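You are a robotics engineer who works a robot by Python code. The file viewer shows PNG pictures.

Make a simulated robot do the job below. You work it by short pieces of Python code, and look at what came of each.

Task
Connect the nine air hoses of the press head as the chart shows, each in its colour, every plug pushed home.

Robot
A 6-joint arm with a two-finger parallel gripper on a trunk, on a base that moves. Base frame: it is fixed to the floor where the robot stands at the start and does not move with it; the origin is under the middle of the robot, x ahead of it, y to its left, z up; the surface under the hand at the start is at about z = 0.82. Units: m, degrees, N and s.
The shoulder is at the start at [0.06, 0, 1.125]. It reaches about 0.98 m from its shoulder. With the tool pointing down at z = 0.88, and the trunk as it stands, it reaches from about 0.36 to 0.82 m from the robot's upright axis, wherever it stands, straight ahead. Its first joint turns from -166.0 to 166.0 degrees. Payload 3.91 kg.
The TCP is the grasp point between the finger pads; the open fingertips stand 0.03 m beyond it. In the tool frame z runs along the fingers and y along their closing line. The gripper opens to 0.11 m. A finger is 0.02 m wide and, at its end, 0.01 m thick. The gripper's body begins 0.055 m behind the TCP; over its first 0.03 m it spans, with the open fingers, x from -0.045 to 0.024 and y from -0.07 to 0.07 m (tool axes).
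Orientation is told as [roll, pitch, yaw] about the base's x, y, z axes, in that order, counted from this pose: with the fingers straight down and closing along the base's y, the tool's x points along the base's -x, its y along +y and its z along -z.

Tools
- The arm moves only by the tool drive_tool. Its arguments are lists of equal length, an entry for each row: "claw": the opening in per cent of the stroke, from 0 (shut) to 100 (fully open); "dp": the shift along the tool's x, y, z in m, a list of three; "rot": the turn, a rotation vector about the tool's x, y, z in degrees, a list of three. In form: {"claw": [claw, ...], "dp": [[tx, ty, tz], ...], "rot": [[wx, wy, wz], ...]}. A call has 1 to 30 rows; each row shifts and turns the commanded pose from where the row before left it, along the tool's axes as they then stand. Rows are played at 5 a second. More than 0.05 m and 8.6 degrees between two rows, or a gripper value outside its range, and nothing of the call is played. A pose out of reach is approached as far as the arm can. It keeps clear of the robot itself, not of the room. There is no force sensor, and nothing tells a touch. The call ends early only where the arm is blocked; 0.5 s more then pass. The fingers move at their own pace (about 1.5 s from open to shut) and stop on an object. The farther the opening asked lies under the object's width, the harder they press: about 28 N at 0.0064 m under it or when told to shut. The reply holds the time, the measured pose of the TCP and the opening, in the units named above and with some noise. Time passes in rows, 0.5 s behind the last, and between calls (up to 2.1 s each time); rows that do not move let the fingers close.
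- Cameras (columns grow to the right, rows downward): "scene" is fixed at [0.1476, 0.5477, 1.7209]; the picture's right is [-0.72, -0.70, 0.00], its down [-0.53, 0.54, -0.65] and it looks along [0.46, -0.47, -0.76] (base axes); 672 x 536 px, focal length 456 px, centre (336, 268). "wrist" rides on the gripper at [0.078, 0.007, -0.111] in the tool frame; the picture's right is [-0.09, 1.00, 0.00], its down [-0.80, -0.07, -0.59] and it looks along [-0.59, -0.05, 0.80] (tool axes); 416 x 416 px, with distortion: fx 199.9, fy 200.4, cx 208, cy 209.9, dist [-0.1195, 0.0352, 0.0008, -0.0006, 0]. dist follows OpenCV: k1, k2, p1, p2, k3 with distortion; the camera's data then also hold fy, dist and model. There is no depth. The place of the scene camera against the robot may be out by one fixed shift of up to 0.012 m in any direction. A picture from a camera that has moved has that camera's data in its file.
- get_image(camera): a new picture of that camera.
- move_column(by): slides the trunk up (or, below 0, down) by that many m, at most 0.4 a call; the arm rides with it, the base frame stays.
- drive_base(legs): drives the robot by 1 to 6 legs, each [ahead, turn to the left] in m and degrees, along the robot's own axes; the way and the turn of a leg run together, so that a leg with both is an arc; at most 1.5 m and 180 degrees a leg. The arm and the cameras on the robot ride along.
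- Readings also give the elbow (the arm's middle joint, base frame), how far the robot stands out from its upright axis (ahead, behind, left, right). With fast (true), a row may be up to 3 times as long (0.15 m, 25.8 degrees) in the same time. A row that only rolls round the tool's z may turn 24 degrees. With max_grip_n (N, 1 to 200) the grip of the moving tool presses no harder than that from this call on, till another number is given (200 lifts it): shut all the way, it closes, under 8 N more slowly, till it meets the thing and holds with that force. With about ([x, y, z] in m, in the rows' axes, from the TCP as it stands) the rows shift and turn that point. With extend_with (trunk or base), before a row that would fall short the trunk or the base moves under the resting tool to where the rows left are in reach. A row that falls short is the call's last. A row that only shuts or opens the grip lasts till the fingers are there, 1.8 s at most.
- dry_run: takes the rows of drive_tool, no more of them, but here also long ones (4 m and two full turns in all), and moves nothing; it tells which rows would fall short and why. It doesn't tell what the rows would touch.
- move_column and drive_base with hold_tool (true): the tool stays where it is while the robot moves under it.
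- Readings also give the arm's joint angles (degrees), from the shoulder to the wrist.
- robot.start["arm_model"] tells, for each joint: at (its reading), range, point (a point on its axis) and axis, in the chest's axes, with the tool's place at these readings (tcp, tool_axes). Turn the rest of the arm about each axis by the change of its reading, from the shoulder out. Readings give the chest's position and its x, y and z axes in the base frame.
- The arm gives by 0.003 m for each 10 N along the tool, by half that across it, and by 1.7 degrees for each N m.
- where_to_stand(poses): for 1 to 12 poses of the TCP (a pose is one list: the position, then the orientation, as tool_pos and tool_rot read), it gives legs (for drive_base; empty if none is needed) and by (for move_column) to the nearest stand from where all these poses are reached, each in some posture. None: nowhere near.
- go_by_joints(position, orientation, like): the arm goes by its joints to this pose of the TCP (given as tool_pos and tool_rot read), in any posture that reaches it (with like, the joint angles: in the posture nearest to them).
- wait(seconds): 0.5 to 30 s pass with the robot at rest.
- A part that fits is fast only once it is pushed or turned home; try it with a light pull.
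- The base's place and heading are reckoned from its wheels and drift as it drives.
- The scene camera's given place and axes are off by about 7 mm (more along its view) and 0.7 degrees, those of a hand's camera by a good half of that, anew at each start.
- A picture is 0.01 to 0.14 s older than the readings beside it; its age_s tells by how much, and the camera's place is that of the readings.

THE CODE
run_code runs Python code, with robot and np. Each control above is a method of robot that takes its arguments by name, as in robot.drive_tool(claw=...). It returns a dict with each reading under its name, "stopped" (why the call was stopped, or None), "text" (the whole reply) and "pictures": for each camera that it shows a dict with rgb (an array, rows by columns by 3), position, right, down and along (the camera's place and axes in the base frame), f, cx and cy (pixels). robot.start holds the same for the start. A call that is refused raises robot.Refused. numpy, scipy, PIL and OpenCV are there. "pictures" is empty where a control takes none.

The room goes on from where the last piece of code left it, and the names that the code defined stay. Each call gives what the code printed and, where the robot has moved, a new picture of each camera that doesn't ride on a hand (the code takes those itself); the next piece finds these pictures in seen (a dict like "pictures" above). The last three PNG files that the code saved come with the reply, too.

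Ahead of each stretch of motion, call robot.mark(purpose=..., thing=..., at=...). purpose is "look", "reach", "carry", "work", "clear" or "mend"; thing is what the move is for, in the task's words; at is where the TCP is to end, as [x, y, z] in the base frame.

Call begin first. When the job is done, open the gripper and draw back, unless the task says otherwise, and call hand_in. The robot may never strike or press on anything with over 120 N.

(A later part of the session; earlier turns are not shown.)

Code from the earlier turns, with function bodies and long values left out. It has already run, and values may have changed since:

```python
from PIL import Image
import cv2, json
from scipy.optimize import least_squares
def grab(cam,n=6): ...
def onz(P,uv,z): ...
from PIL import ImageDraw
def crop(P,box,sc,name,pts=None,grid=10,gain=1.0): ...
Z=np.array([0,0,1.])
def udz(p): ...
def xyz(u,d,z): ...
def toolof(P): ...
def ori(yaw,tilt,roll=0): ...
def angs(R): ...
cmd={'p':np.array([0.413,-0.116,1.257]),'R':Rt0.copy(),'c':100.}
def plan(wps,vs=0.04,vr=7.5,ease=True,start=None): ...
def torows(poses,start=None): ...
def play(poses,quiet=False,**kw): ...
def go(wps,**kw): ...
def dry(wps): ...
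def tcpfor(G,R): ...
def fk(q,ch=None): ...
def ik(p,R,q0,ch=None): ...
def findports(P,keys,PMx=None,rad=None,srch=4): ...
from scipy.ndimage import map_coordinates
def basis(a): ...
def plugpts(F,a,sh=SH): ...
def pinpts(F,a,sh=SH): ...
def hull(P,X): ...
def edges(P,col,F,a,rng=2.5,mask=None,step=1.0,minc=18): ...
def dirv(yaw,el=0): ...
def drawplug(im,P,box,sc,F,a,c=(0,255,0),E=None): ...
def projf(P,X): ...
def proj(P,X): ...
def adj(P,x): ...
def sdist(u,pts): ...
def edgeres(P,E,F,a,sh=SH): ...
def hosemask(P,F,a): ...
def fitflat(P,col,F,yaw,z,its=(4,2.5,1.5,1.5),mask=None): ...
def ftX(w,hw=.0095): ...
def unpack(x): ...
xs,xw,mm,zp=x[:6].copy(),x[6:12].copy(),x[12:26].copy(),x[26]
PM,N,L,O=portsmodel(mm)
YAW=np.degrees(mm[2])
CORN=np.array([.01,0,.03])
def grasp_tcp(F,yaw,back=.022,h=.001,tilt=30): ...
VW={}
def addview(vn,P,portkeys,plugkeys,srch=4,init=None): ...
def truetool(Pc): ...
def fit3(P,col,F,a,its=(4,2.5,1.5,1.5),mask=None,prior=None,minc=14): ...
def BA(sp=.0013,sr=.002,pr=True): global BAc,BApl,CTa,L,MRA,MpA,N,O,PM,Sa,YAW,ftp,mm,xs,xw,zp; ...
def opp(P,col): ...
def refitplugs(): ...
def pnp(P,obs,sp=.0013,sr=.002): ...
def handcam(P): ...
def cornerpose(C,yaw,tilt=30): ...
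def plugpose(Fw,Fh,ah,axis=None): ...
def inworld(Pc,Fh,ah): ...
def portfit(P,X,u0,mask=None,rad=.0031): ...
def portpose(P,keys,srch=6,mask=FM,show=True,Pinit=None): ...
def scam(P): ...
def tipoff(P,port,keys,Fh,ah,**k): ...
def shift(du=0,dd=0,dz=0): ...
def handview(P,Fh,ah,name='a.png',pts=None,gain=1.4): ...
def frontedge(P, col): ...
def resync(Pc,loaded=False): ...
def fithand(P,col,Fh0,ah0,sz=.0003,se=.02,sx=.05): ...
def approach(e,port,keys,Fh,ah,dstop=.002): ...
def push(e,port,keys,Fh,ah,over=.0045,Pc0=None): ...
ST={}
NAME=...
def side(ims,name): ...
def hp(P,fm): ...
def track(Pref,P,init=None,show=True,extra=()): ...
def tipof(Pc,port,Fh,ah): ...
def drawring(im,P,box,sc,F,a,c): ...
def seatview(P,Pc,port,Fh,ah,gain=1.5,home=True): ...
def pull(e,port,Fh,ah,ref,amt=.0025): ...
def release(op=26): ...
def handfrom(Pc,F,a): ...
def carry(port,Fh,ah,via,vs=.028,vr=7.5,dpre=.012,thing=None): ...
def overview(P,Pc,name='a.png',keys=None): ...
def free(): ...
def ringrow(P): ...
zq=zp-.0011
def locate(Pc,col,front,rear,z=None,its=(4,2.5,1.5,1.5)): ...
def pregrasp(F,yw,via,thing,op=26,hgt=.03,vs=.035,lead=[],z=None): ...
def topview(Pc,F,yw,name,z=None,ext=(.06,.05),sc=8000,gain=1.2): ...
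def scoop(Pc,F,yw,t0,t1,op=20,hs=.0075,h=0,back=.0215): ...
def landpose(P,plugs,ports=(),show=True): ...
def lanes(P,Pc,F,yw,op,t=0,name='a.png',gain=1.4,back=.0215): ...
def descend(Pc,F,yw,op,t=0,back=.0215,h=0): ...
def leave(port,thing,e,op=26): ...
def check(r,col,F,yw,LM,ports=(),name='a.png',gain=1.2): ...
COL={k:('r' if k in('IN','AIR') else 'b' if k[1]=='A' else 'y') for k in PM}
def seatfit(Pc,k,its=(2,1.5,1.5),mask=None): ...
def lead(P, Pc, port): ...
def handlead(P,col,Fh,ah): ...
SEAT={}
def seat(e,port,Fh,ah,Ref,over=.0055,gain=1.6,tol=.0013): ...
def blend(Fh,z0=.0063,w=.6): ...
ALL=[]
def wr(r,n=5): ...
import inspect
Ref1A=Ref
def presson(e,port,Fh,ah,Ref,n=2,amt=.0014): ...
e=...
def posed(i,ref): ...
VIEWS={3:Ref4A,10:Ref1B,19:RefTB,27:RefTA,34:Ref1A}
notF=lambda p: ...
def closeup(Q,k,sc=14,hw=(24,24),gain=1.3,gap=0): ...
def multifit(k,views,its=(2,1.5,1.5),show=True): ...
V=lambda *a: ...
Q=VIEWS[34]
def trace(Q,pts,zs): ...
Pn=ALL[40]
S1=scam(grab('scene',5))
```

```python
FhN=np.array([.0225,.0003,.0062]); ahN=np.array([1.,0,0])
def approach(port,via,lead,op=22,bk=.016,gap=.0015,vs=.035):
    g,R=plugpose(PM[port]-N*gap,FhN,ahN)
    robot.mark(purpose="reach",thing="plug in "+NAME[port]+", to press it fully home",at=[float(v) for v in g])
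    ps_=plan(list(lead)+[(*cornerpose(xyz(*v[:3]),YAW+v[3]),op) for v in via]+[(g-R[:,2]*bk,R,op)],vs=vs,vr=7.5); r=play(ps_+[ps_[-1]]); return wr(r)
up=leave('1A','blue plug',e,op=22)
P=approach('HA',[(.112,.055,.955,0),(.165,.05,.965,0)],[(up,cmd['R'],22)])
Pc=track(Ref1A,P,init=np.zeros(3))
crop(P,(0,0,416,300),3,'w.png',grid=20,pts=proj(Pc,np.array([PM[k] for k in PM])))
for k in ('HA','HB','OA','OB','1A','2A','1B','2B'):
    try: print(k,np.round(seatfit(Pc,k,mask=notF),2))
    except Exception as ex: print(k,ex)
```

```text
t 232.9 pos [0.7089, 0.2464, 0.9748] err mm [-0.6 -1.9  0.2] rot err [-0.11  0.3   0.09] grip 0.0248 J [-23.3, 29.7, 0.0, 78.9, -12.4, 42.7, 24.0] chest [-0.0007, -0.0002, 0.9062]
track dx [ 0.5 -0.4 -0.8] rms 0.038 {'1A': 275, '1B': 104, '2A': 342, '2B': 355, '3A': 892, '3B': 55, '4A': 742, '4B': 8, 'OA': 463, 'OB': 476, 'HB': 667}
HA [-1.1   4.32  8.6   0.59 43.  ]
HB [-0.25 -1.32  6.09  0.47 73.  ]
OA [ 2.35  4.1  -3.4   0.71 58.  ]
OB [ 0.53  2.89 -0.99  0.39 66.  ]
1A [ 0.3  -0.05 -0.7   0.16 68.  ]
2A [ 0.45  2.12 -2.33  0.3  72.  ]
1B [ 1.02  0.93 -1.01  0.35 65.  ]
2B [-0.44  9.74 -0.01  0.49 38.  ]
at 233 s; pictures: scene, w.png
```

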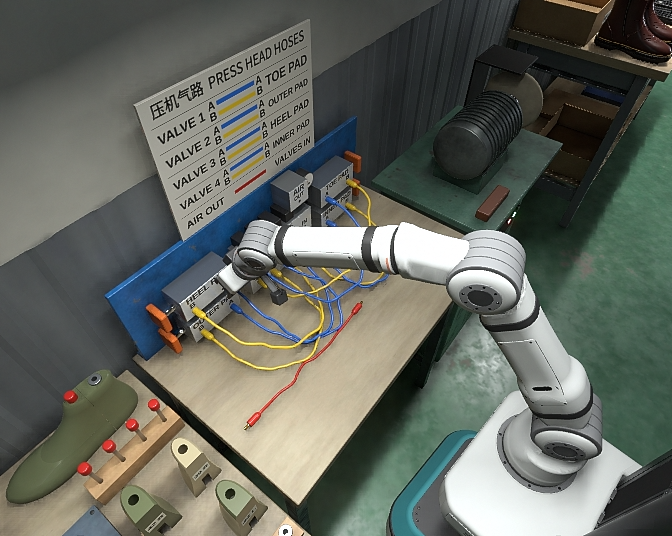

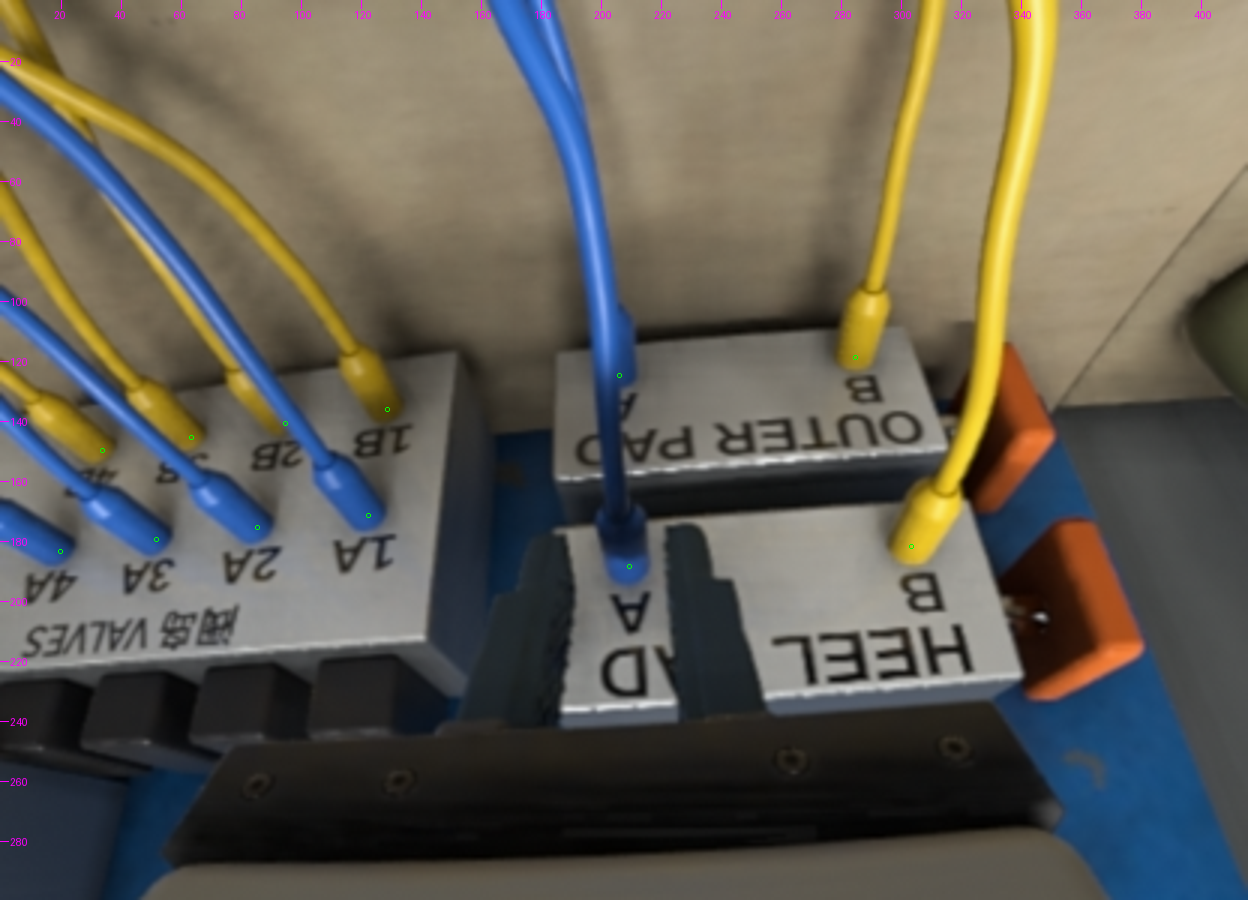

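```python
RefHA=Pc; VIEWS[41]=Pc
side([closeup(Pc,k,sc=8,hw=(21,24)) for k in ('HA','HB','OB','1A')],'a.png')
print({k:lead(P,Pc,k) for k in ['HA','HB','OB','1A','1B','2A','3A']})
multifit('HB',V(34,41)); multifit('HB',V(41)); multifit('OB',V(10,11,15,41)); multifit('HA',V(34,35,40,41)); multifit('1B',V(41)); multifit('1A',V(41)); multifit('3B',V(3,4,10,11,15,41))
e=tipof(Pc,'HA',FhN,ahN)
```

```text
{'HA': np.float64(-0.7), 'HB': np.float64(-0.7), 'OB': np.float64(-0.5), '1A': np.float64(-0.3), '1B': np.float64(-0.5), '2A': np.float64(-0.2), '3A': np.float64(-0.2)}
HB gap 0.66 yaw/pitch [2.5 1.8] du,dz [-0.    0.05] rms 0.46 [56, 70] [-0.3  -0.37]
HB gap -0.29 yaw/pitch [-1.3  6. ] du,dz [-0. -0.] rms 0.48 [73] [-0.3]
OB gap 0.61 yaw/pitch [ 2.8 -0.4] du,dz [-0.    0.03] rms 0.35 [81, 71, 40, 66] [-0.45 -0.48 -0.47 -0.53]
HA gap 1.5 yaw/pitch [ 1.8 -1.1] du,dz [0.01 0.19] rms 0.38 [48, 59, 80, 39] [-0.14 -0.17 -0.27  0.01]
1B gap 0.98 yaw/pitch [ 1.  -0.9] du,dz [-0.  0.] rms 0.35 [65] [-0.23]
1A gap 0.28 yaw/pitch [-0.  -0.6] du,dz [-0.  0.] rms 0.16 [68] [-0.01]
3B gap 0.61 yaw/pitch [-1.4 -0.9] du,dz [0.07 0.35] rms 0.33 [61, 67, 62, 67, 78, 70] [-0.33 -0.35 -0.3  -0.27 -0.15 -0.03]
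tip-port u,d,z mm [-1.49 -1.42 13.44] axis [-0.3  0.2]
at 233 s; pictures: a.png
```

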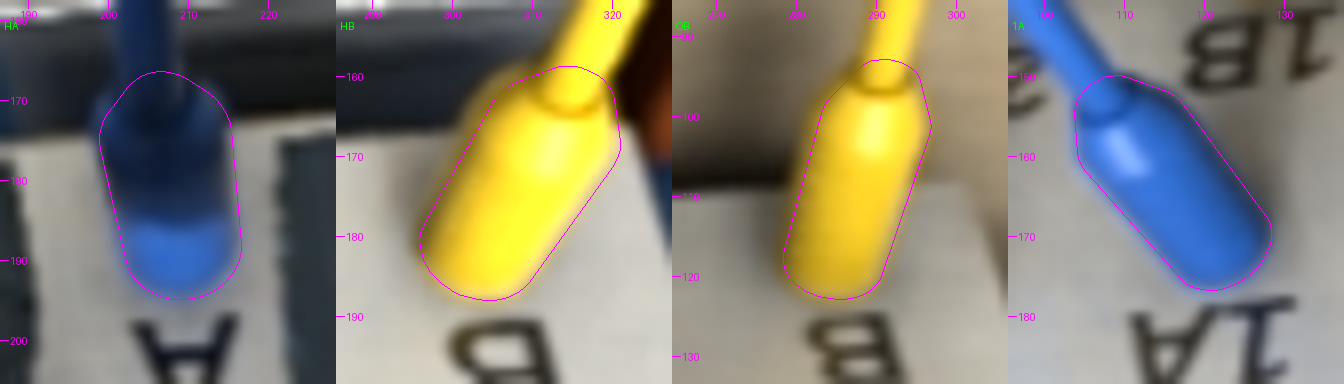

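```python
def repress(port,Pc,Ref,op,gap=.001,push=(.0065,.0016,.0014)):
    pt,Rt=truetool(Pc); cmd['p']=pt; g,R=plugpose(PM[port]-N*gap,FhN,ahN); z=R[:,2]; k=(g-pt)@z
    r=play([(g-z*k*.5,R,op),(g-z*k*.12,R,op),(g,R,op),(g,R,0)],quiet=True); P=wr(r); Pc=track(Ref,P,show=False); e=tipof(Pc,port,FhN,ahN)
    print('gripped',r['grip_width'],'lead',lead(P,Pc,port),'handlead',handlead(P,COL[port],FhN,ahN)); ims=[seatview(P,Pc,port,FhN,ahN,1.6)]
    if not .0125<r['grip_width']<.0148: side(ims,'a.png'); return e,Pc,P
    robot.mark(purpose="work",thing="push the plug home in "+NAME[port],at=[float(v) for v in shift(0,-.002,0)])
    ST['off']=truetool(Pc)[0]-cmd['p']; ST['p0']=cmd['p'].copy(); ST['e0']=e.copy(); e0=e
    for j,a in enumerate(push):
        rows=[(shift(0,-a*.6,0),cmd['R'],0),(shift(0,-a,.0002),cmd['R'],0)] if j==0 else [(shift(0,-a,.0002),cmd['R'],0)]
        r=play(rows,quiet=True); P=wr(r); Pc=track(Ref,P,show=False); e2=tipof(Pc,port,FhN,ahN); gn=e[1]-e2[1]; e=e2
        print('gained',round(gn*1e3,2),'total',round((e0[1]-e[1])*1e3,2),'lead',lead(P,Pc,port),'handlead',handlead(P,COL[port],FhN,ahN))
        if j>0 and gn<.00035: break
    ims.append(seatview(P,Pc,port,FhN,ahN,1.6)); side(ims,'a.png'); SEAT[port]=(P,Pc); return e,Pc,P
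e,Pc,P=repress('HA',Pc,RefHA,22)
```

```text
tip-port u,d,z mm [ -0.22 -12.49   0.13] axis [-0.3  0.2]
gripped 0.0134 lead -0.6 handlead -0.5
tip-port u,d,z mm [ -0.23 -14.     0.07] axis [-0.4 -0.4]
gained 1.51 total 1.51 lead 0.4 handlead -0.4
tip-port u,d,z mm [ -0.21 -14.03   0.05] axis [-0.4 -0.6]
gained 0.03 total 1.54 lead 0.4 handlead -0.4
at 235 s; pictures: scene, a.png
```

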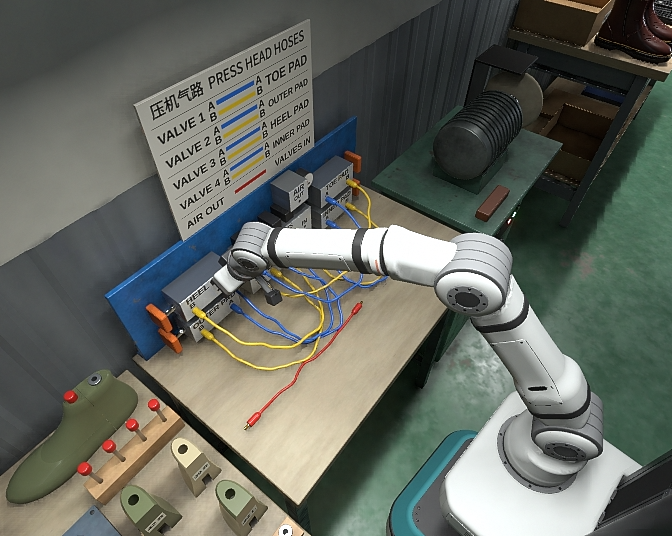

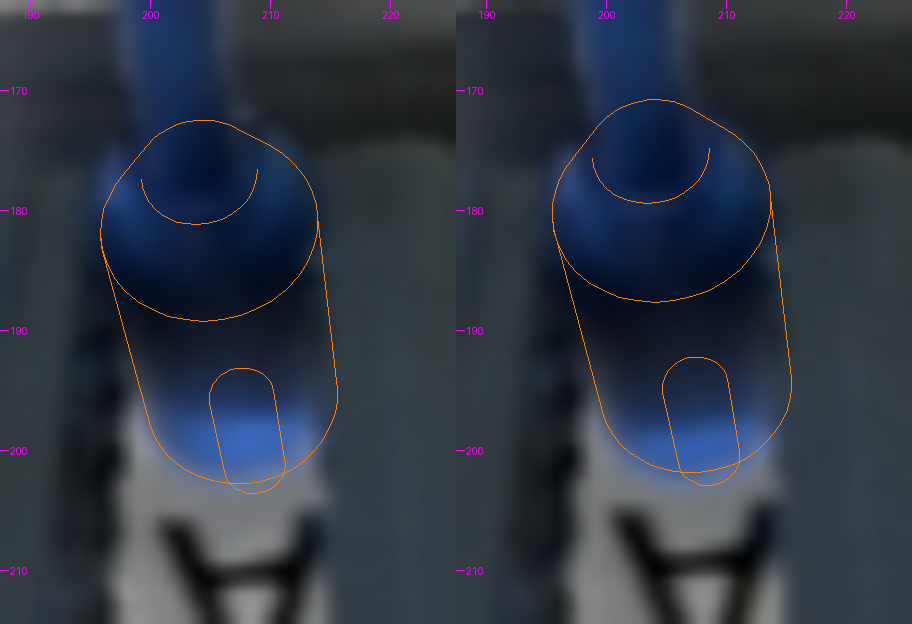

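```python
print(len(ALL))
for i in range(42,len(ALL)): VIEWS[i]=track(RefHA,ALL[i],show=False)
for k in ('HB','OB','1A','1B','2A','3B','4B','3A'):
    multifit(k,V(*range(41,len(ALL))))
multifit('HB',V(34,*range(41,len(ALL))))
multifit('TB',V(27,28,31))
side([closeup(VIEWS[42],'HB',sc=11,hw=(24,28),gain=1),closeup(VIEWS[42],'OB',sc=11,hw=(20,28),gain=1)],'a.png')
side([closeup(VIEWS[31],'TB',sc=11,hw=(24,28),gain=1),closeup(VIEWS[31],'IB',sc=11,hw=(20,28),gain=1)],'b.png')
print({k:lead(ALL[42],VIEWS[42],k) for k in ['HB','OB','1A','1B']},{k:lead(ALL[31],VIEWS[31],k) for k in ['TB','IB','4B']})
```

```text
45
HB gap -0.33 yaw/pitch [-1.6  6.9] du,dz [0.01 0.01] rms 0.47 [74, 78, 78, 78] [-0.31 -0.32 -0.28 -0.27]
OB gap 1.02 yaw/pitch [ 2.7 -3. ] du,dz [-0.35 -0.01] rms 0.28 [65, 71, 74, 74] [-0.59 -0.56 -0.59 -0.57]
1A gap 0.3 yaw/pitch [-0.1 -0.5] du,dz [-0.09  0.04] rms 0.15 [68, 75, 77, 77] [-0.01 -0.01 -0.04 -0.04]
1B gap 0.82 yaw/pitch [ 1.4 -0.6] du,dz [-0.  0.] rms 0.31 [66, 72, 72, 72] [-0.22 -0.23 -0.26 -0.25]
2A gap 0.91 yaw/pitch [ 0.7 -1.6] du,dz [-0.02  0.56] rms 0.17 [73, 81, 80, 80] [ 0.01 -0.01 -0.02 -0.01]
3B gap 2.03 yaw/pitch [-3.6 -4. ] du,dz [-0.01  1.18] rms 0.47 [68, 76, 76, 76] [-0.34 -0.87 -0.86 -0.85]
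4B gap 0.77 yaw/pitch [0.3 0.4] du,dz [-0.02  0.21] rms 0.42 [74, 57, 60, 59] [-0.36 -0.21 -0.38 -0.35]
3A gap 0.24 yaw/pitch [1.5 0.7] du,dz [-0.01  0.22] rms 0.23 [76, 86, 86, 85] [-0.02 -0.09 -0.06 -0.06]
HB gap 0.47 yaw/pitch [1.6 3.8] du,dz [-0.01  0.15] rms 0.47 [57, 72, 77, 77, 77] [-0.14 -0.35 -0.34 -0.31 -0.33]
TB gap 0.15 yaw/pitch [7.7 6.8] du,dz [-0.02  0.72] rms 0.58 [70, 71, 75] [-0.46 -0.53 -0.34]
{'HB': np.float64(-0.7), 'OB': np.float64(-0.5), '1A': np.float64(-0.2), '1B': np.float64(-0.4)} {'TB': np.float64(-0.0), 'IB': np.float64(-0.3), '4B': np.float64(-0.5)}
at 235 s; pictures: a.png, b.png
```

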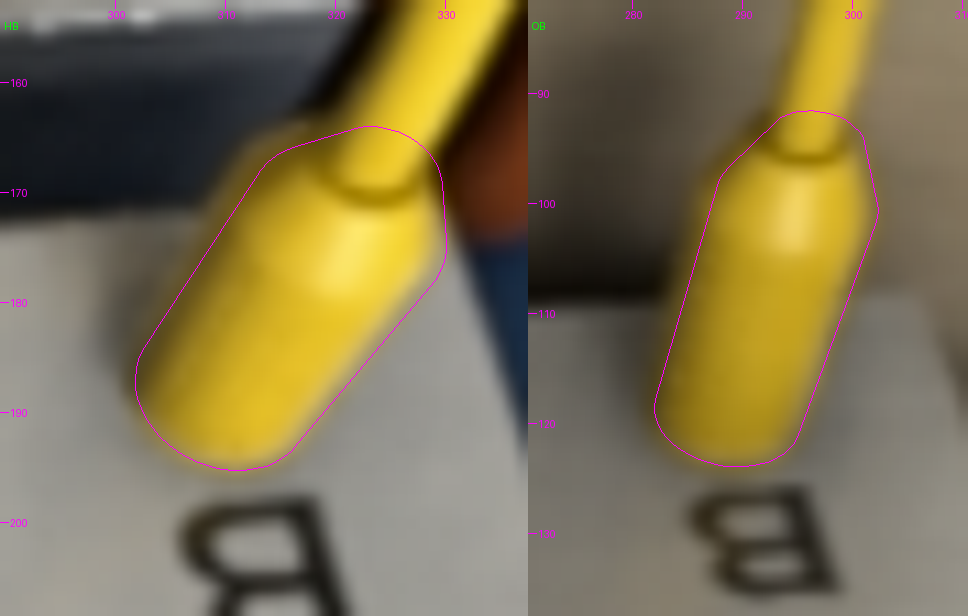

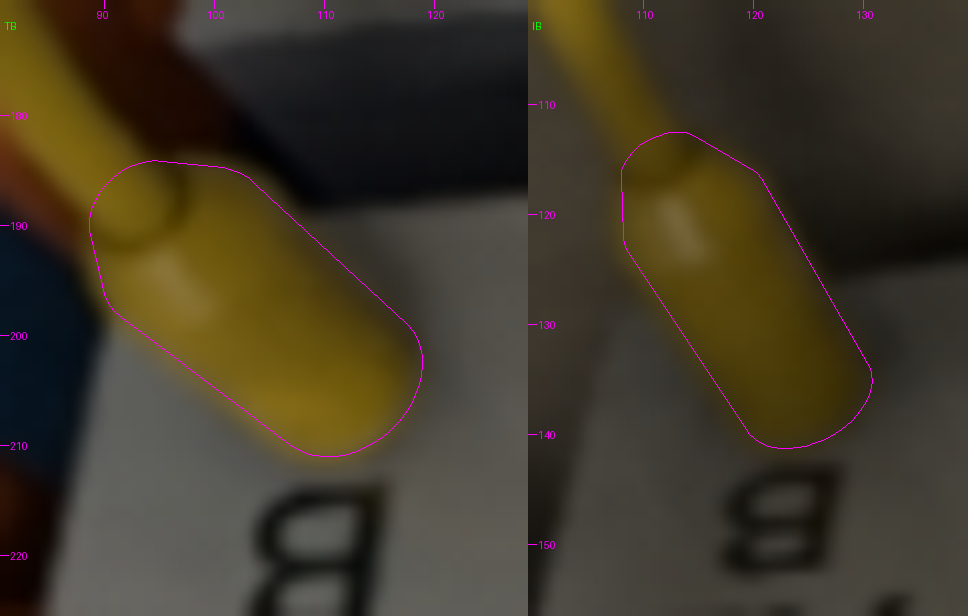

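```python
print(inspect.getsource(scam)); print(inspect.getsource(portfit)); print(type(VW['S']), VW['S'].keys() if isinstance(VW['S'],dict) else '')
Sn=scam(grab('scene',24))
for k in ('HB','OB','OA'):
    print(k,np.round(seatfit(Sn,k,its=(1.5,1.5,1.5)),2))
for k in ('HB','OB','OA','HA','1B'):
    print('before',k,np.round(seatfit(S1,k,its=(1.5,1.5,1.5)),2))
side([closeup(Sn,k,sc=16,hw=(13,13),gain=1) for k in ('HB','OB','OA')],'a.png')
```

```text
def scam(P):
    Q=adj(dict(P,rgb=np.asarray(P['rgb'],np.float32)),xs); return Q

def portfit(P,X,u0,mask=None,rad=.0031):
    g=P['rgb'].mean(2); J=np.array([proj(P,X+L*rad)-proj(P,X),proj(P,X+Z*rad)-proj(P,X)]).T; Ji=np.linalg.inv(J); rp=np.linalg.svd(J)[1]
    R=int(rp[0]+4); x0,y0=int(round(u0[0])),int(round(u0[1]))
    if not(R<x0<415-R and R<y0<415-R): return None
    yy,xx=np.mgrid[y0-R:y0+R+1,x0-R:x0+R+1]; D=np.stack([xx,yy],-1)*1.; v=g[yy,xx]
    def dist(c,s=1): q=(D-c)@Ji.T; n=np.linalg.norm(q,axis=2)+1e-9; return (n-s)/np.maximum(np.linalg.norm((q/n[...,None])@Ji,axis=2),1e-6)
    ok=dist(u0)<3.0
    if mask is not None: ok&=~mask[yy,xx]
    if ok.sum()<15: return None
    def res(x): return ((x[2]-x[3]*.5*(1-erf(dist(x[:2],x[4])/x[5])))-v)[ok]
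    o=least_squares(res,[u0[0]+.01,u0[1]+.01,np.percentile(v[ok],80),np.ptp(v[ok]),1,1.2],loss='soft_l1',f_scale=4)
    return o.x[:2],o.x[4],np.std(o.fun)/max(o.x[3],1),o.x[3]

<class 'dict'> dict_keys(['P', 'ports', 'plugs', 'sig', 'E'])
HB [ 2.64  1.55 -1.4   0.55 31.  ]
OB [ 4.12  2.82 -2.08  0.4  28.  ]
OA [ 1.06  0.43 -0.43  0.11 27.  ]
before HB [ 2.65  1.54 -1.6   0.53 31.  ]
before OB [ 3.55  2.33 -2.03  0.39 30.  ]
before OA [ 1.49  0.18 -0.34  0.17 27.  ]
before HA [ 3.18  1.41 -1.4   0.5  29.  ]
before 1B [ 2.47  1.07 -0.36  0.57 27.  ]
at 235 s; pictures: a.png
```

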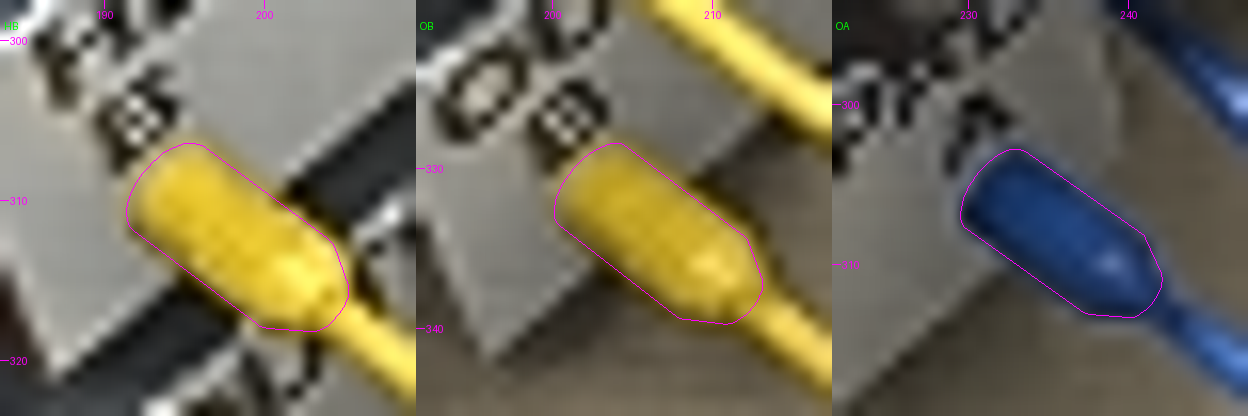

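```python
from scipy.optimize import minimize
def ringfit(k,ids,rr=.0035,show=True):
    D=[]
    for i in ids:
        Q=VIEWS[i]; g=Q['rgb'][...,:2].mean(2) if COL[k]=='y' else (Q['rgb'][...,2] if COL[k]=='b' else Q['rgb'][...,0]); g=g.astype(np.float32)
        a=cv2.GaussianBlur(g,(0,0),.6); b=cv2.GaussianBlur(g,(0,0),1.5); v=Q['position']-(PM[k]-N*.03); v=v-(v@N)*N; v/=np.linalg.norm(v); w=np.cross(N,v)
        th=np.radians(np.linspace(-62,62,25)); D.append((Q,(b-a)/(b+5),rr*(np.cos(th)[:,None]*v+np.sin(th)[:,None]*w)))
    def sc(x,each=False):
        C=PM[k]-N*(.03+x[0]*1e-3)+L*x[1]*1e-3+Z*x[2]*1e-3; s=[]
        for Q,m,A in D:
            u=proj(Q,C+A); s.append(map_coordinates(m,[u[:,1],u[:,0]],order=1).mean())
        return s if each else -np.mean(s)
    best=min(((sc([a,b,c]),a,b,c) for a in np.arange(-2,4.1,.75) for b in np.arange(-2,2.1,.8) for c in np.arange(-2.4,2.5,.6)))
    o=minimize(sc,np.array(best[1:]),method='Nelder-Mead',options=dict(xatol=.02,fatol=1e-6,initial_simplex=np.array(best[1:])+np.vstack([np.zeros(3),np.eye(3)*.5])))
    if show: print(k,ids,'gap,du,dz',o.x.round(2),np.round(sc(o.x,True),3))
    return o.x
ringfit('OB',[10,11,41,42,43]); ringfit('OA',[10,11,15,34,35,40]); ringfit('OA',[3,4,10,34,40]); ringfit('2B',[3,4,27,28,34,35,40]); ringfit('3B',[3,4,10,11,15,42]); ringfit('4B',[19,20,27,28,31,42]); ringfit('3A',[3,4,27,28,34,40,42]); ringfit('2A',[3,4,34,40,42]); ringfit('4A',[15,27,28,34,40]); ringfit('1B',[34,35,40,41,42]); ringfit('HA',[34,35,40,41]); ringfit('HB',[41,42,43,44]); ringfit('IA',[3,4,7,19,20])
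```

```text
OB [10, 11, 41, 42, 43] gap,du,dz [-0.54 -0.49 -1.87] [0.068 0.068 0.078 0.085 0.057]
OA [10, 11, 15, 34, 35, 40] gap,du,dz [-0.03 -0.19 -1.02] [0.051 0.043 0.05  0.047 0.058 0.064]
OA [3, 4, 10, 34, 40] gap,du,dz [ 0.15 -0.46 -0.9 ] [0.    0.    0.051 0.049 0.064]
2B [3, 4, 27, 28, 34, 35, 40] gap,du,dz [1.82 0.1  0.28] [0.04  0.045 0.036 0.    0.05  0.047 0.048]
3B [3, 4, 10, 11, 15, 42] gap,du,dz [ 0.3   0.67 -0.11] [0.058 0.046 0.049 0.075 0.062 0.043]
4B [19, 20, 27, 28, 31, 42] gap,du,dz [-0.2  -0.18 -1.75] [0.007 0.    0.068 0.054 0.053 0.   ]
3A [3, 4, 27, 28, 34, 40, 42] gap,du,dz [ 0.48  0.27 -0.56] [0.061 0.047 0.051 0.041 0.046 0.049 0.035]
2A [3, 4, 34, 40, 42] gap,du,dz [ 0.33 -0.38 -0.  ] [0.047 0.058 0.061 0.073 0.045]
4A [15, 27, 28, 34, 40] gap,du,dz [ 0.35 -0.44 -1.16] [0.062 0.057 0.073 0.065 0.067]
1B [34, 35, 40, 41, 42] gap,du,dz [ 0.08 -0.31 -0.7 ] [0.033 0.063 0.063 0.044 0.035]
HA [34, 35, 40, 41] gap,du,dz [ 2.45 -0.12  0.42] [0.052 0.051 0.051 0.076]
HB [41, 42, 43, 44] gap,du,dz [-0.4  -0.27 -1.73] [0.06  0.078 0.069 0.06 ]
IA [3, 4, 7, 19, 20] gap,du,dz [-0.72 -0.63 -1.34] [0.039 0.044 0.055 0.069 0.055]
at 235 s; pictures: none, as the robot has not moved
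```

```python
up=leave('HA','blue plug',e,op=20)
P=approach('2B',[(.15,.055,.968,0),(.07,.075,.955,0),(.046,.074,.938,0)],[(up,cmd['R'],20)],op=20,bk=.078)
Pc=track(Ref1A,P,init=np.zeros(3)); Ref2B=Pc
pt,Rt=truetool(Pc); print(udz(pt+Rt@CORN))
crop(P,(0,0,416,300),3,'w.png',grid=20,pts=proj(Pc,np.array([PM[k] for k in PM])))
```

```text
t 238.5 pos [0.6972, 0.1087, 0.9482] err mm [ 2.9 -0.8  0.2] rot err [-0.06  0.3   0.17] grip 0.0225 J [-10.2, 23.5, 0.0, 93.2, -3.1, 33.1, 5.9] chest [-0.0008, 0.0007, 0.9062]
track dx [ 0.1 -0.3 -0.7] rms 0.048 {'1A': 260, '1B': 41, '2A': 185, '2B': 81, '3A': 240, '3B': 128, '4A': 918, '4B': 218, 'IN': 1664, 'OA': 890, 'OB': 44, 'HA': 61, 'HB': 96, 'IA': 81}
[0.043  0.0626 0.9169]
at 239 s; pictures: scene, w.png
```

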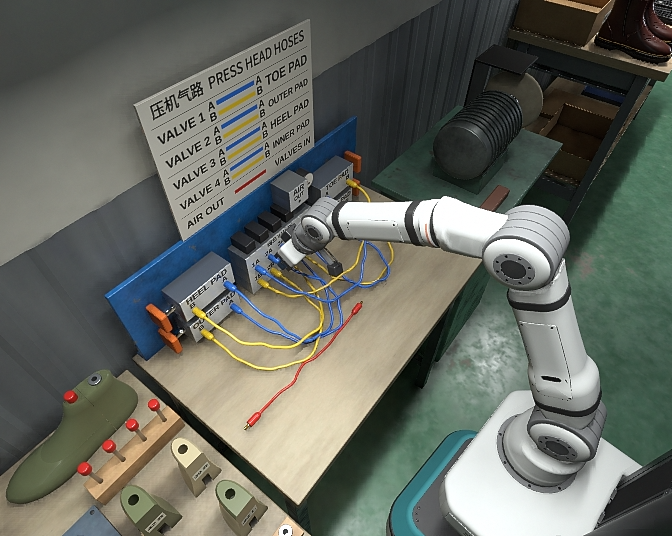

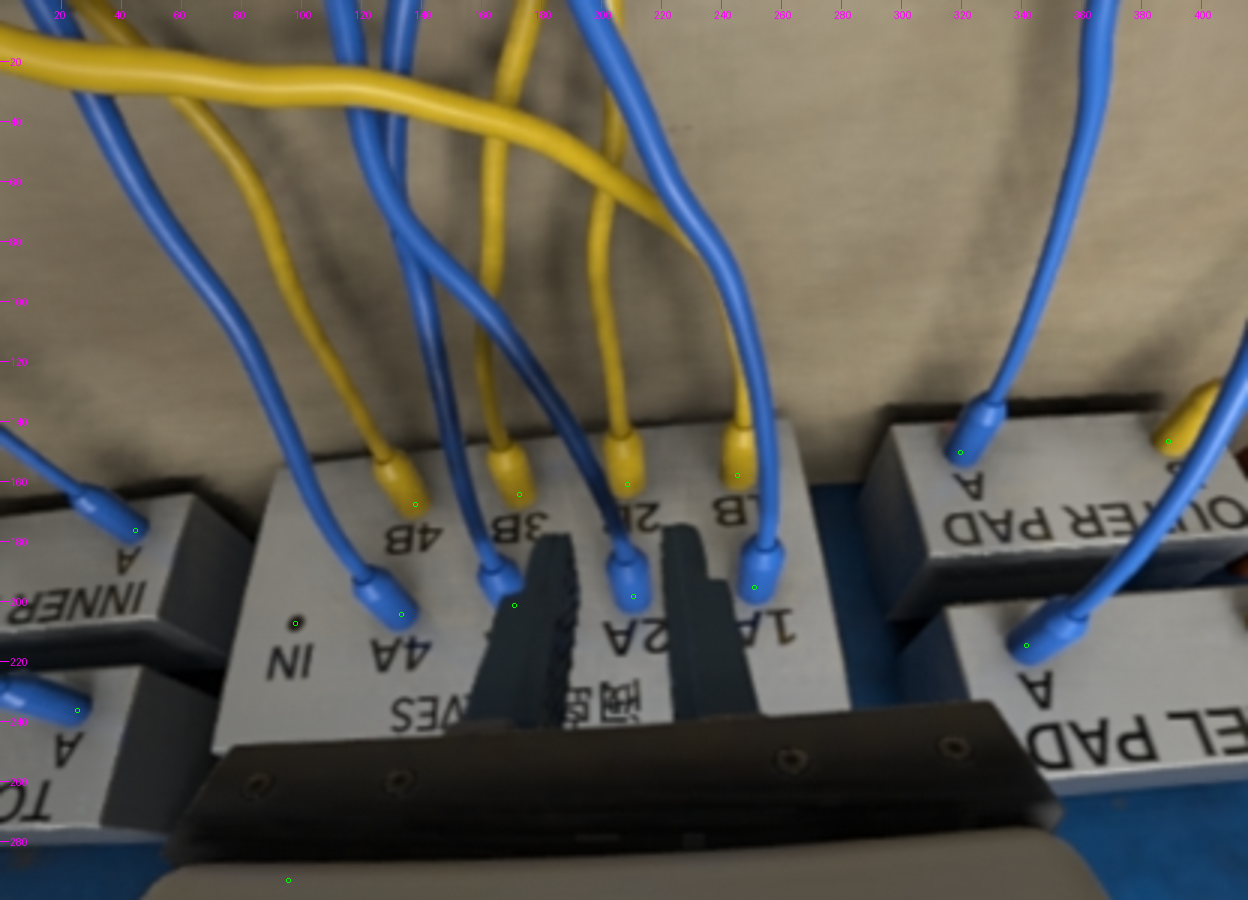

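```python
cmd['p']=pt; g,R=plugpose(PM['2B']-N*.0015,FhN,ahN); z=R[:,2]
r=play([(g-z*.064-L*.001,R,20),(g-z*.045-L*.001,R,20),(g-z*.026,R,20),(g-z*.016,R,20),(g-z*.016,R,20)]); P=wr(r); Pc=track(Ref2B,P)
e=tipof(Pc,'2B',FhN,ahN)
crop(P,(0,0,416,300),3,'w.png',grid=20,pts=proj(Pc,np.array([PM[k] for k in PM])))
```

```text
t 239.8 pos [0.7252, 0.1157, 0.8964] err mm [0.1 2.7 2.1] rot err [-0.06  0.3   0.17] grip 0.0225 J [-10.4, 30.4, 0.0, 90.5, -3.7, 28.8, 6.6] chest [-0.0008, 0.0007, 0.9062]
track dx [ 0.1 -0.9 -1.1] rms 0.049 {'1A': 2, '1B': 244, '3B': 124, '4A': 20, '4B': 391, 'IN': 619, 'OA': 889, 'OB': 1, 'HA': 35, 'IA': 291}
tip-port u,d,z mm [ 2.37 -2.93 15.89] axis [0.  0.6]
at 240 s; pictures: scene, w.png
```

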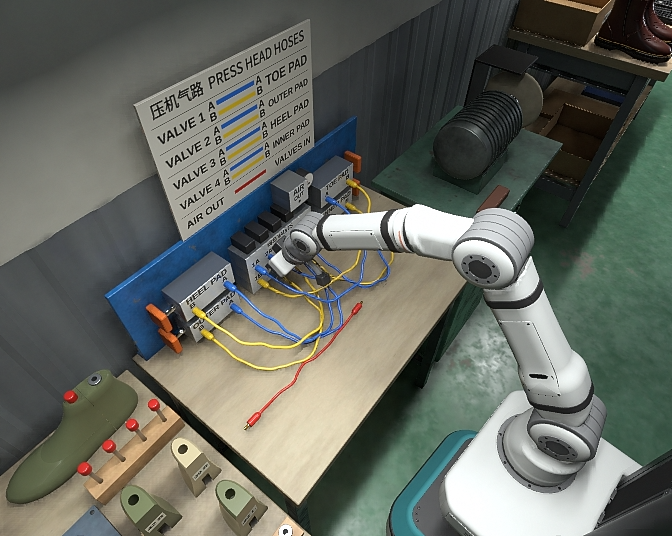

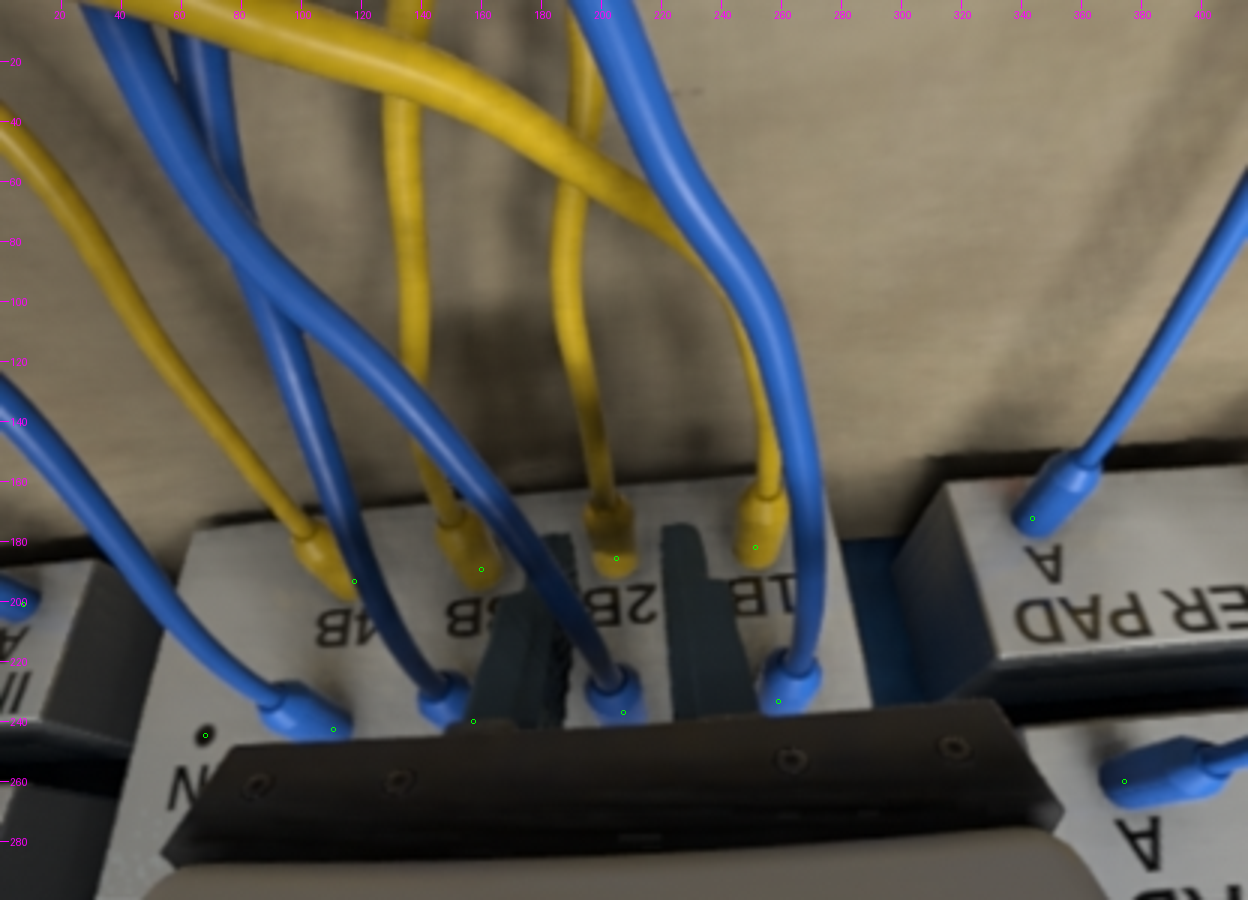

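```python
Ref2Bb=Pc; VIEWS[len(ALL)-1]=Pc; print(len(ALL)-1)
e,Pc,P=repress('2B',Pc,Ref2Bb,20,gap=.0015)
```

```text
46
tip-port u,d,z mm [  0.13 -11.99  -1.96] axis [-0.1  0.2]
gripped 0.0137 lead -0.3 handlead 2.0
tip-port u,d,z mm [  0.19 -13.66  -2.11] axis [-0.1 -0.5]
gained 1.67 total 1.67 lead 0.6 handlead 2.1
tip-port u,d,z mm [  0.21 -13.69  -2.12] axis [-0.1 -0.7]
gained 0.03 total 1.7 lead 0.6 handlead 2.1
at 242 s; pictures: scene, a.png
```

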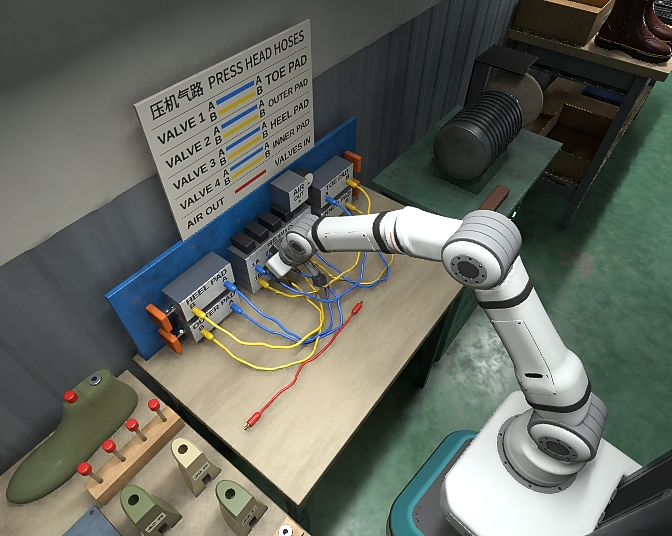

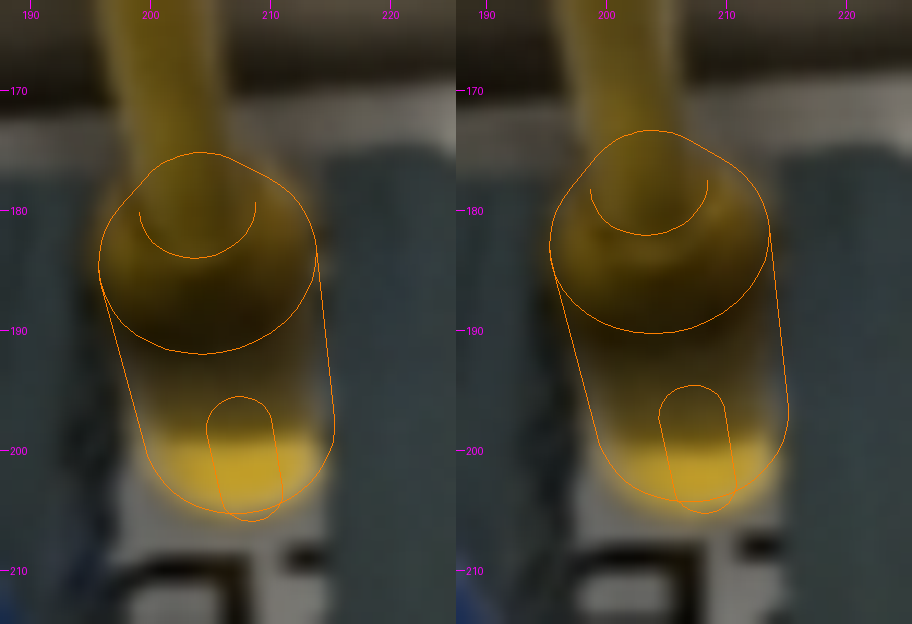

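```python
VIEWS[45]=Ref2B
ringfit('3B',[3,4,10,11,15,42,45,46]); ringfit('2B',[3,4,27,34,35,40,45,46]); ringfit('4B',[27,28,31,45,46]); ringfit('1B',[34,35,40,41,42,45,46]); ringfit('HA',[42,45,46]); ringfit('3A',[3,4,27,28,34,40,42,45])
S1=scam(grab('scene',6))
XrR=locate(S1,'r',(360,303.5),(353,312),its=(2,1.5,1.5))
XrL=locate(S1,'r',(249,423),(258.5,413),its=(2,1.5,1.5))
# top view of the table from the scene picture
def tabletop(S,name='s.png',z=.824,sc=1400,u0=.42,u1=-.42,d0=-.02,d1=.42):
    uu,dd=np.meshgrid(np.arange(u0,u1,-1/sc),np.arange(d0,d1,1/sc)); X=xyz(0,0,z)+uu.reshape(-1,1)*L-dd.reshape(-1,1)*N; px=proj(S,X).astype(np.float32).reshape(*uu.shape,2)
    im=Image.fromarray(np.clip(cv2.remap(np.asarray(S['rgb'],np.float32),px[...,0],px[...,1],cv2.INTER_CUBIC),0,255).astype(np.uint8)); d=ImageDraw.Draw(im)
    for u in np.arange(-.4,.41,.05): x=(u0-u)*sc; d.line([(x,0),(x,im.size[1])],fill=(255,0,255) if abs(round(u*10)-u*10)<.01 else (200,150,200)); d.text((x+2,2),'%.2f'%u,fill=(255,255,255))
    for v in np.arange(0,.41,.05): y=(v-d0)*sc; d.line([(0,y),(im.size[0],y)],fill=(255,0,255) if abs(round(v*10)-v*10)<.01 else (200,150,200)); d.text((2,y+2),'%.2f'%v,fill=(255,255,255))
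    im.save(name)
tabletop(S1)
```

```text
3B [3, 4, 10, 11, 15, 42, 45, 46] gap,du,dz [ 0.19  0.68 -0.34] [0.057 0.044 0.049 0.078 0.062 0.043 0.054 0.06 ]
2B [3, 4, 27, 34, 35, 40, 45, 46] gap,du,dz [1.63 0.13 0.02] [0.037 0.045 0.038 0.051 0.046 0.048 0.052 0.045]
4B [27, 28, 31, 45, 46] gap,du,dz [ 0.05 -0.35 -1.4 ] [0.067 0.054 0.052 0.049 0.058]
1B [34, 35, 40, 41, 42, 45, 46] gap,du,dz [ 0.33 -0.09 -0.48] [0.03  0.063 0.065 0.042 0.037 0.044 0.066]
HA [42, 45, 46] gap,du,dz [ 6.35 -2.04 -2.89] [0.018 0.102 0.046]
3A [3, 4, 27, 28, 34, 40, 42, 45] gap,du,dz [ 0.45  0.33 -0.65] [0.06  0.046 0.051 0.041 0.046 0.048 0.036 0.045]
r [-0.0231  0.2245  0.8252] yaw -86.2 res 0.2 26
r [0.3539 0.2213 0.8252] yaw 89.3 res 0.17 37
at 242 s; pictures: s.png
```

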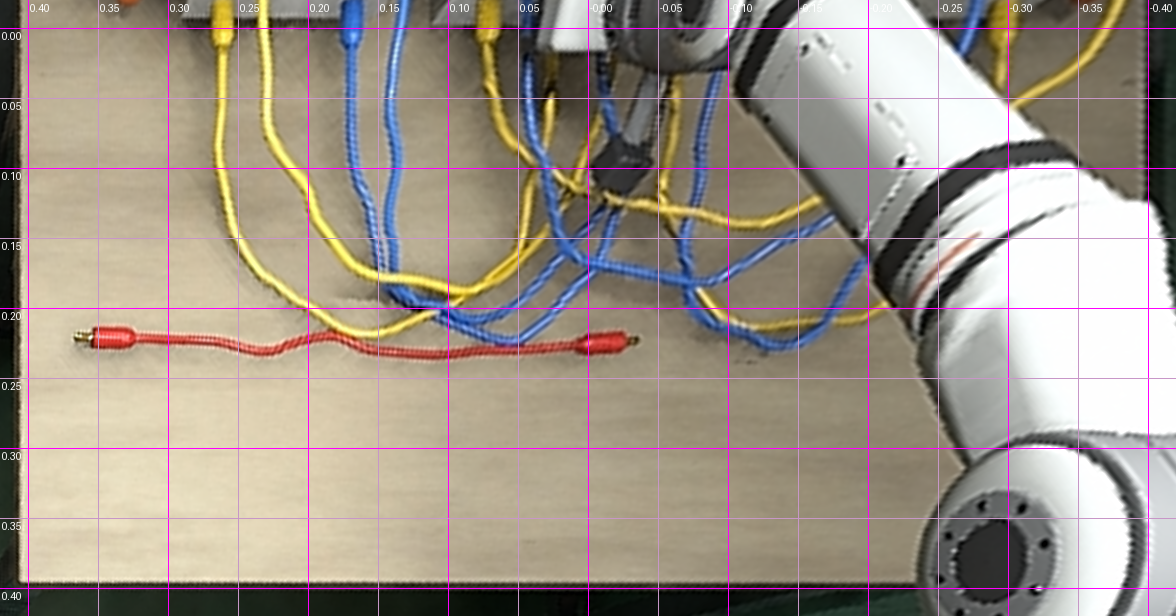

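```python
up=leave('2B','yellow plug',e,op=20)
z=cmd['R'][:,2]; X=XrR
P=pregrasp(*X,[(.04,.10,.955,-8),(.015,.19,.935,-58)],"right plug of the red hose",op=22,hgt=.022,lead=[(cmd['p']-z*.03,cmd['R'],20),(cmd['p']-z*.075,cmd['R'],20)],vs=.04)
Pc=adj(P,xw); Pc['dx']=np.zeros(3)
f=fitflat(Pc,'r',*X,zq,its=(6,5,4,2.5,1.5,1.5)); print(udz(f[0]),np.degrees(f[1])-YAW,f[3],len(f[2]))
print(((truetool(Pc)[0]-cmd['p'])*1e3).round(1),angs(truetool(Pc)[1])-angs(cmd['R']))
lanes(P,Pc,f[0],f[1],22)
crop(P,(0,0,416,300),2.6,'w.png',grid=20)
```

```text
t 247.1 pos [0.5443, 0.0528, 0.8709] err mm [ 1.5  0.1 -0.3] rot err [ 0.   -0.2   0.26] grip 0.025 J [-18.3, 22.1, 0.0, 108.9, -35.3, 58.6, 119.4] chest [0.0003, -0.0, 0.9062]
[-0.0254  0.2253  0.8252] -86.4689144052627 0.28482537996063934 71
[ 1.2  1.3 -1. ] [ 0.0222 -0.2214  0.4303]
at 247 s; pictures: scene, a.png, w.png
```

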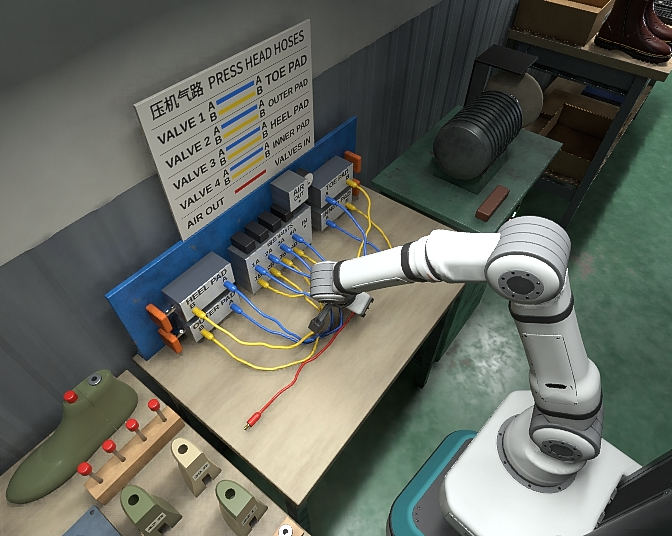

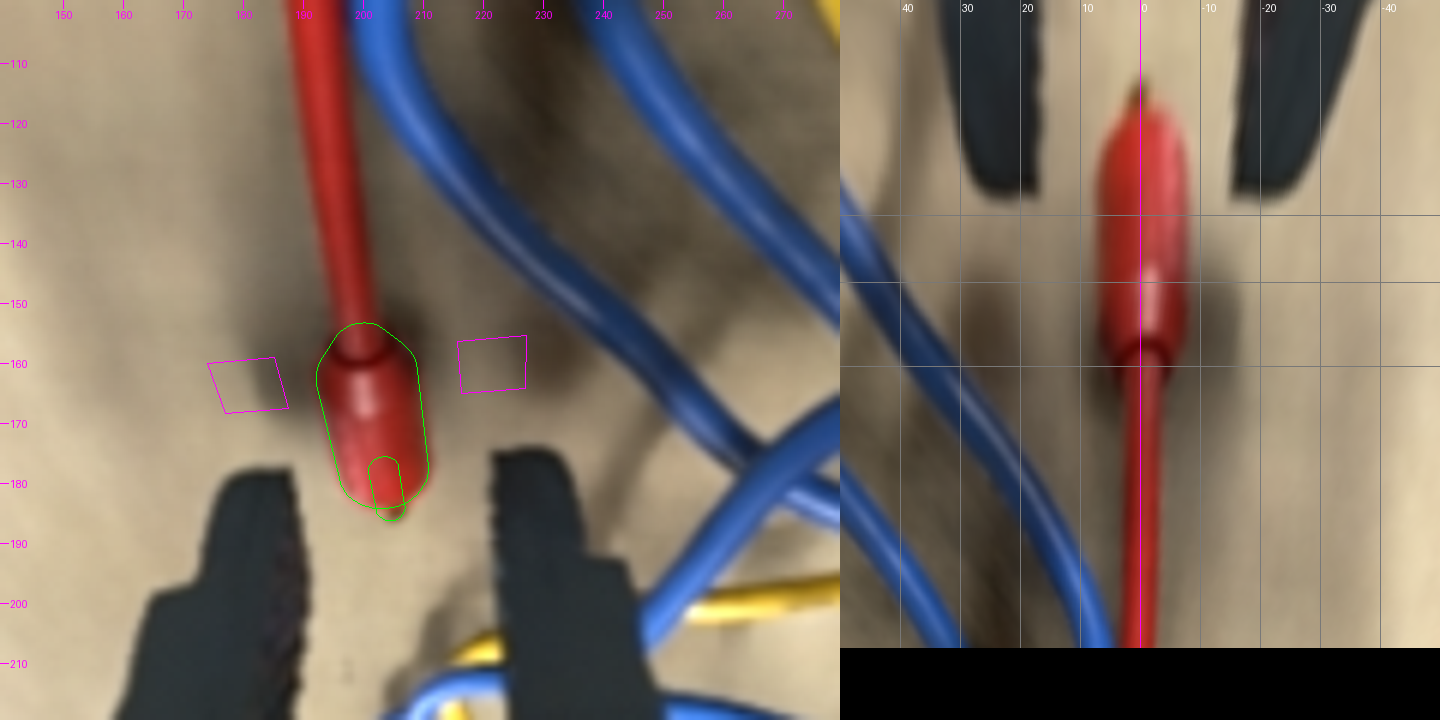

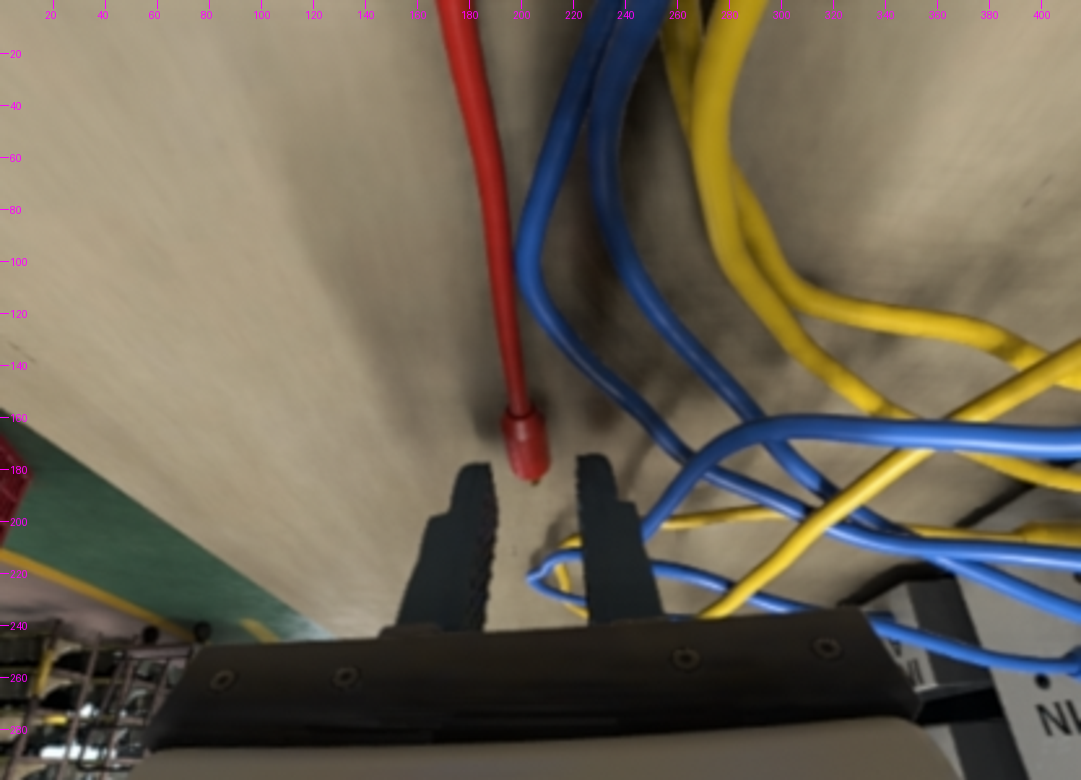

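```python
print(trace(Pc,[(203,105),(215,128),(235,150),(255,170)],[.838,.843,.848,.853]))
F,yw=f[0],f[1]
r=descend(Pc,F,yw,20,back=.0222)
P=wr(r); Pc=adj(P,xw); Pc['dx']=np.zeros(3); Fh,ah=handfrom(Pc,F,dirv(yw)); print(Fh); Fh=blend(Fh); print(Fh,handlead(P,'r',Fh,ah))
side([seatview(P,None,None,Fh,ah,1.4,home=False),crop(P,(130,100,290,240),4.4,None)],'a.png')
```

```text
[[0.063, 0.223, 0.838], [0.051, 0.217, 0.843], [0.038, 0.205, 0.848], [0.024, 0.191, 0.853]]
t 248.7 pos [0.541, 0.0512, 0.8505] err mm [-1.2  0.2  1.3] rot err [-0.29 -0.1   0.  ] grip 0.0134 J [-18.0, 23.6, 0.0, 110.2, -36.2, 56.6, 121.4] chest [0.0, -0.0001, 0.9062]
true-cmd [-1.9 -0.7  1.2] in hand [21.9  2.   5.9] [0.3 0.1]
[0.0219 0.0003 0.0059]
[0.0215 0.0003 0.0061] -0.7
at 249 s; pictures: scene, a.png
```

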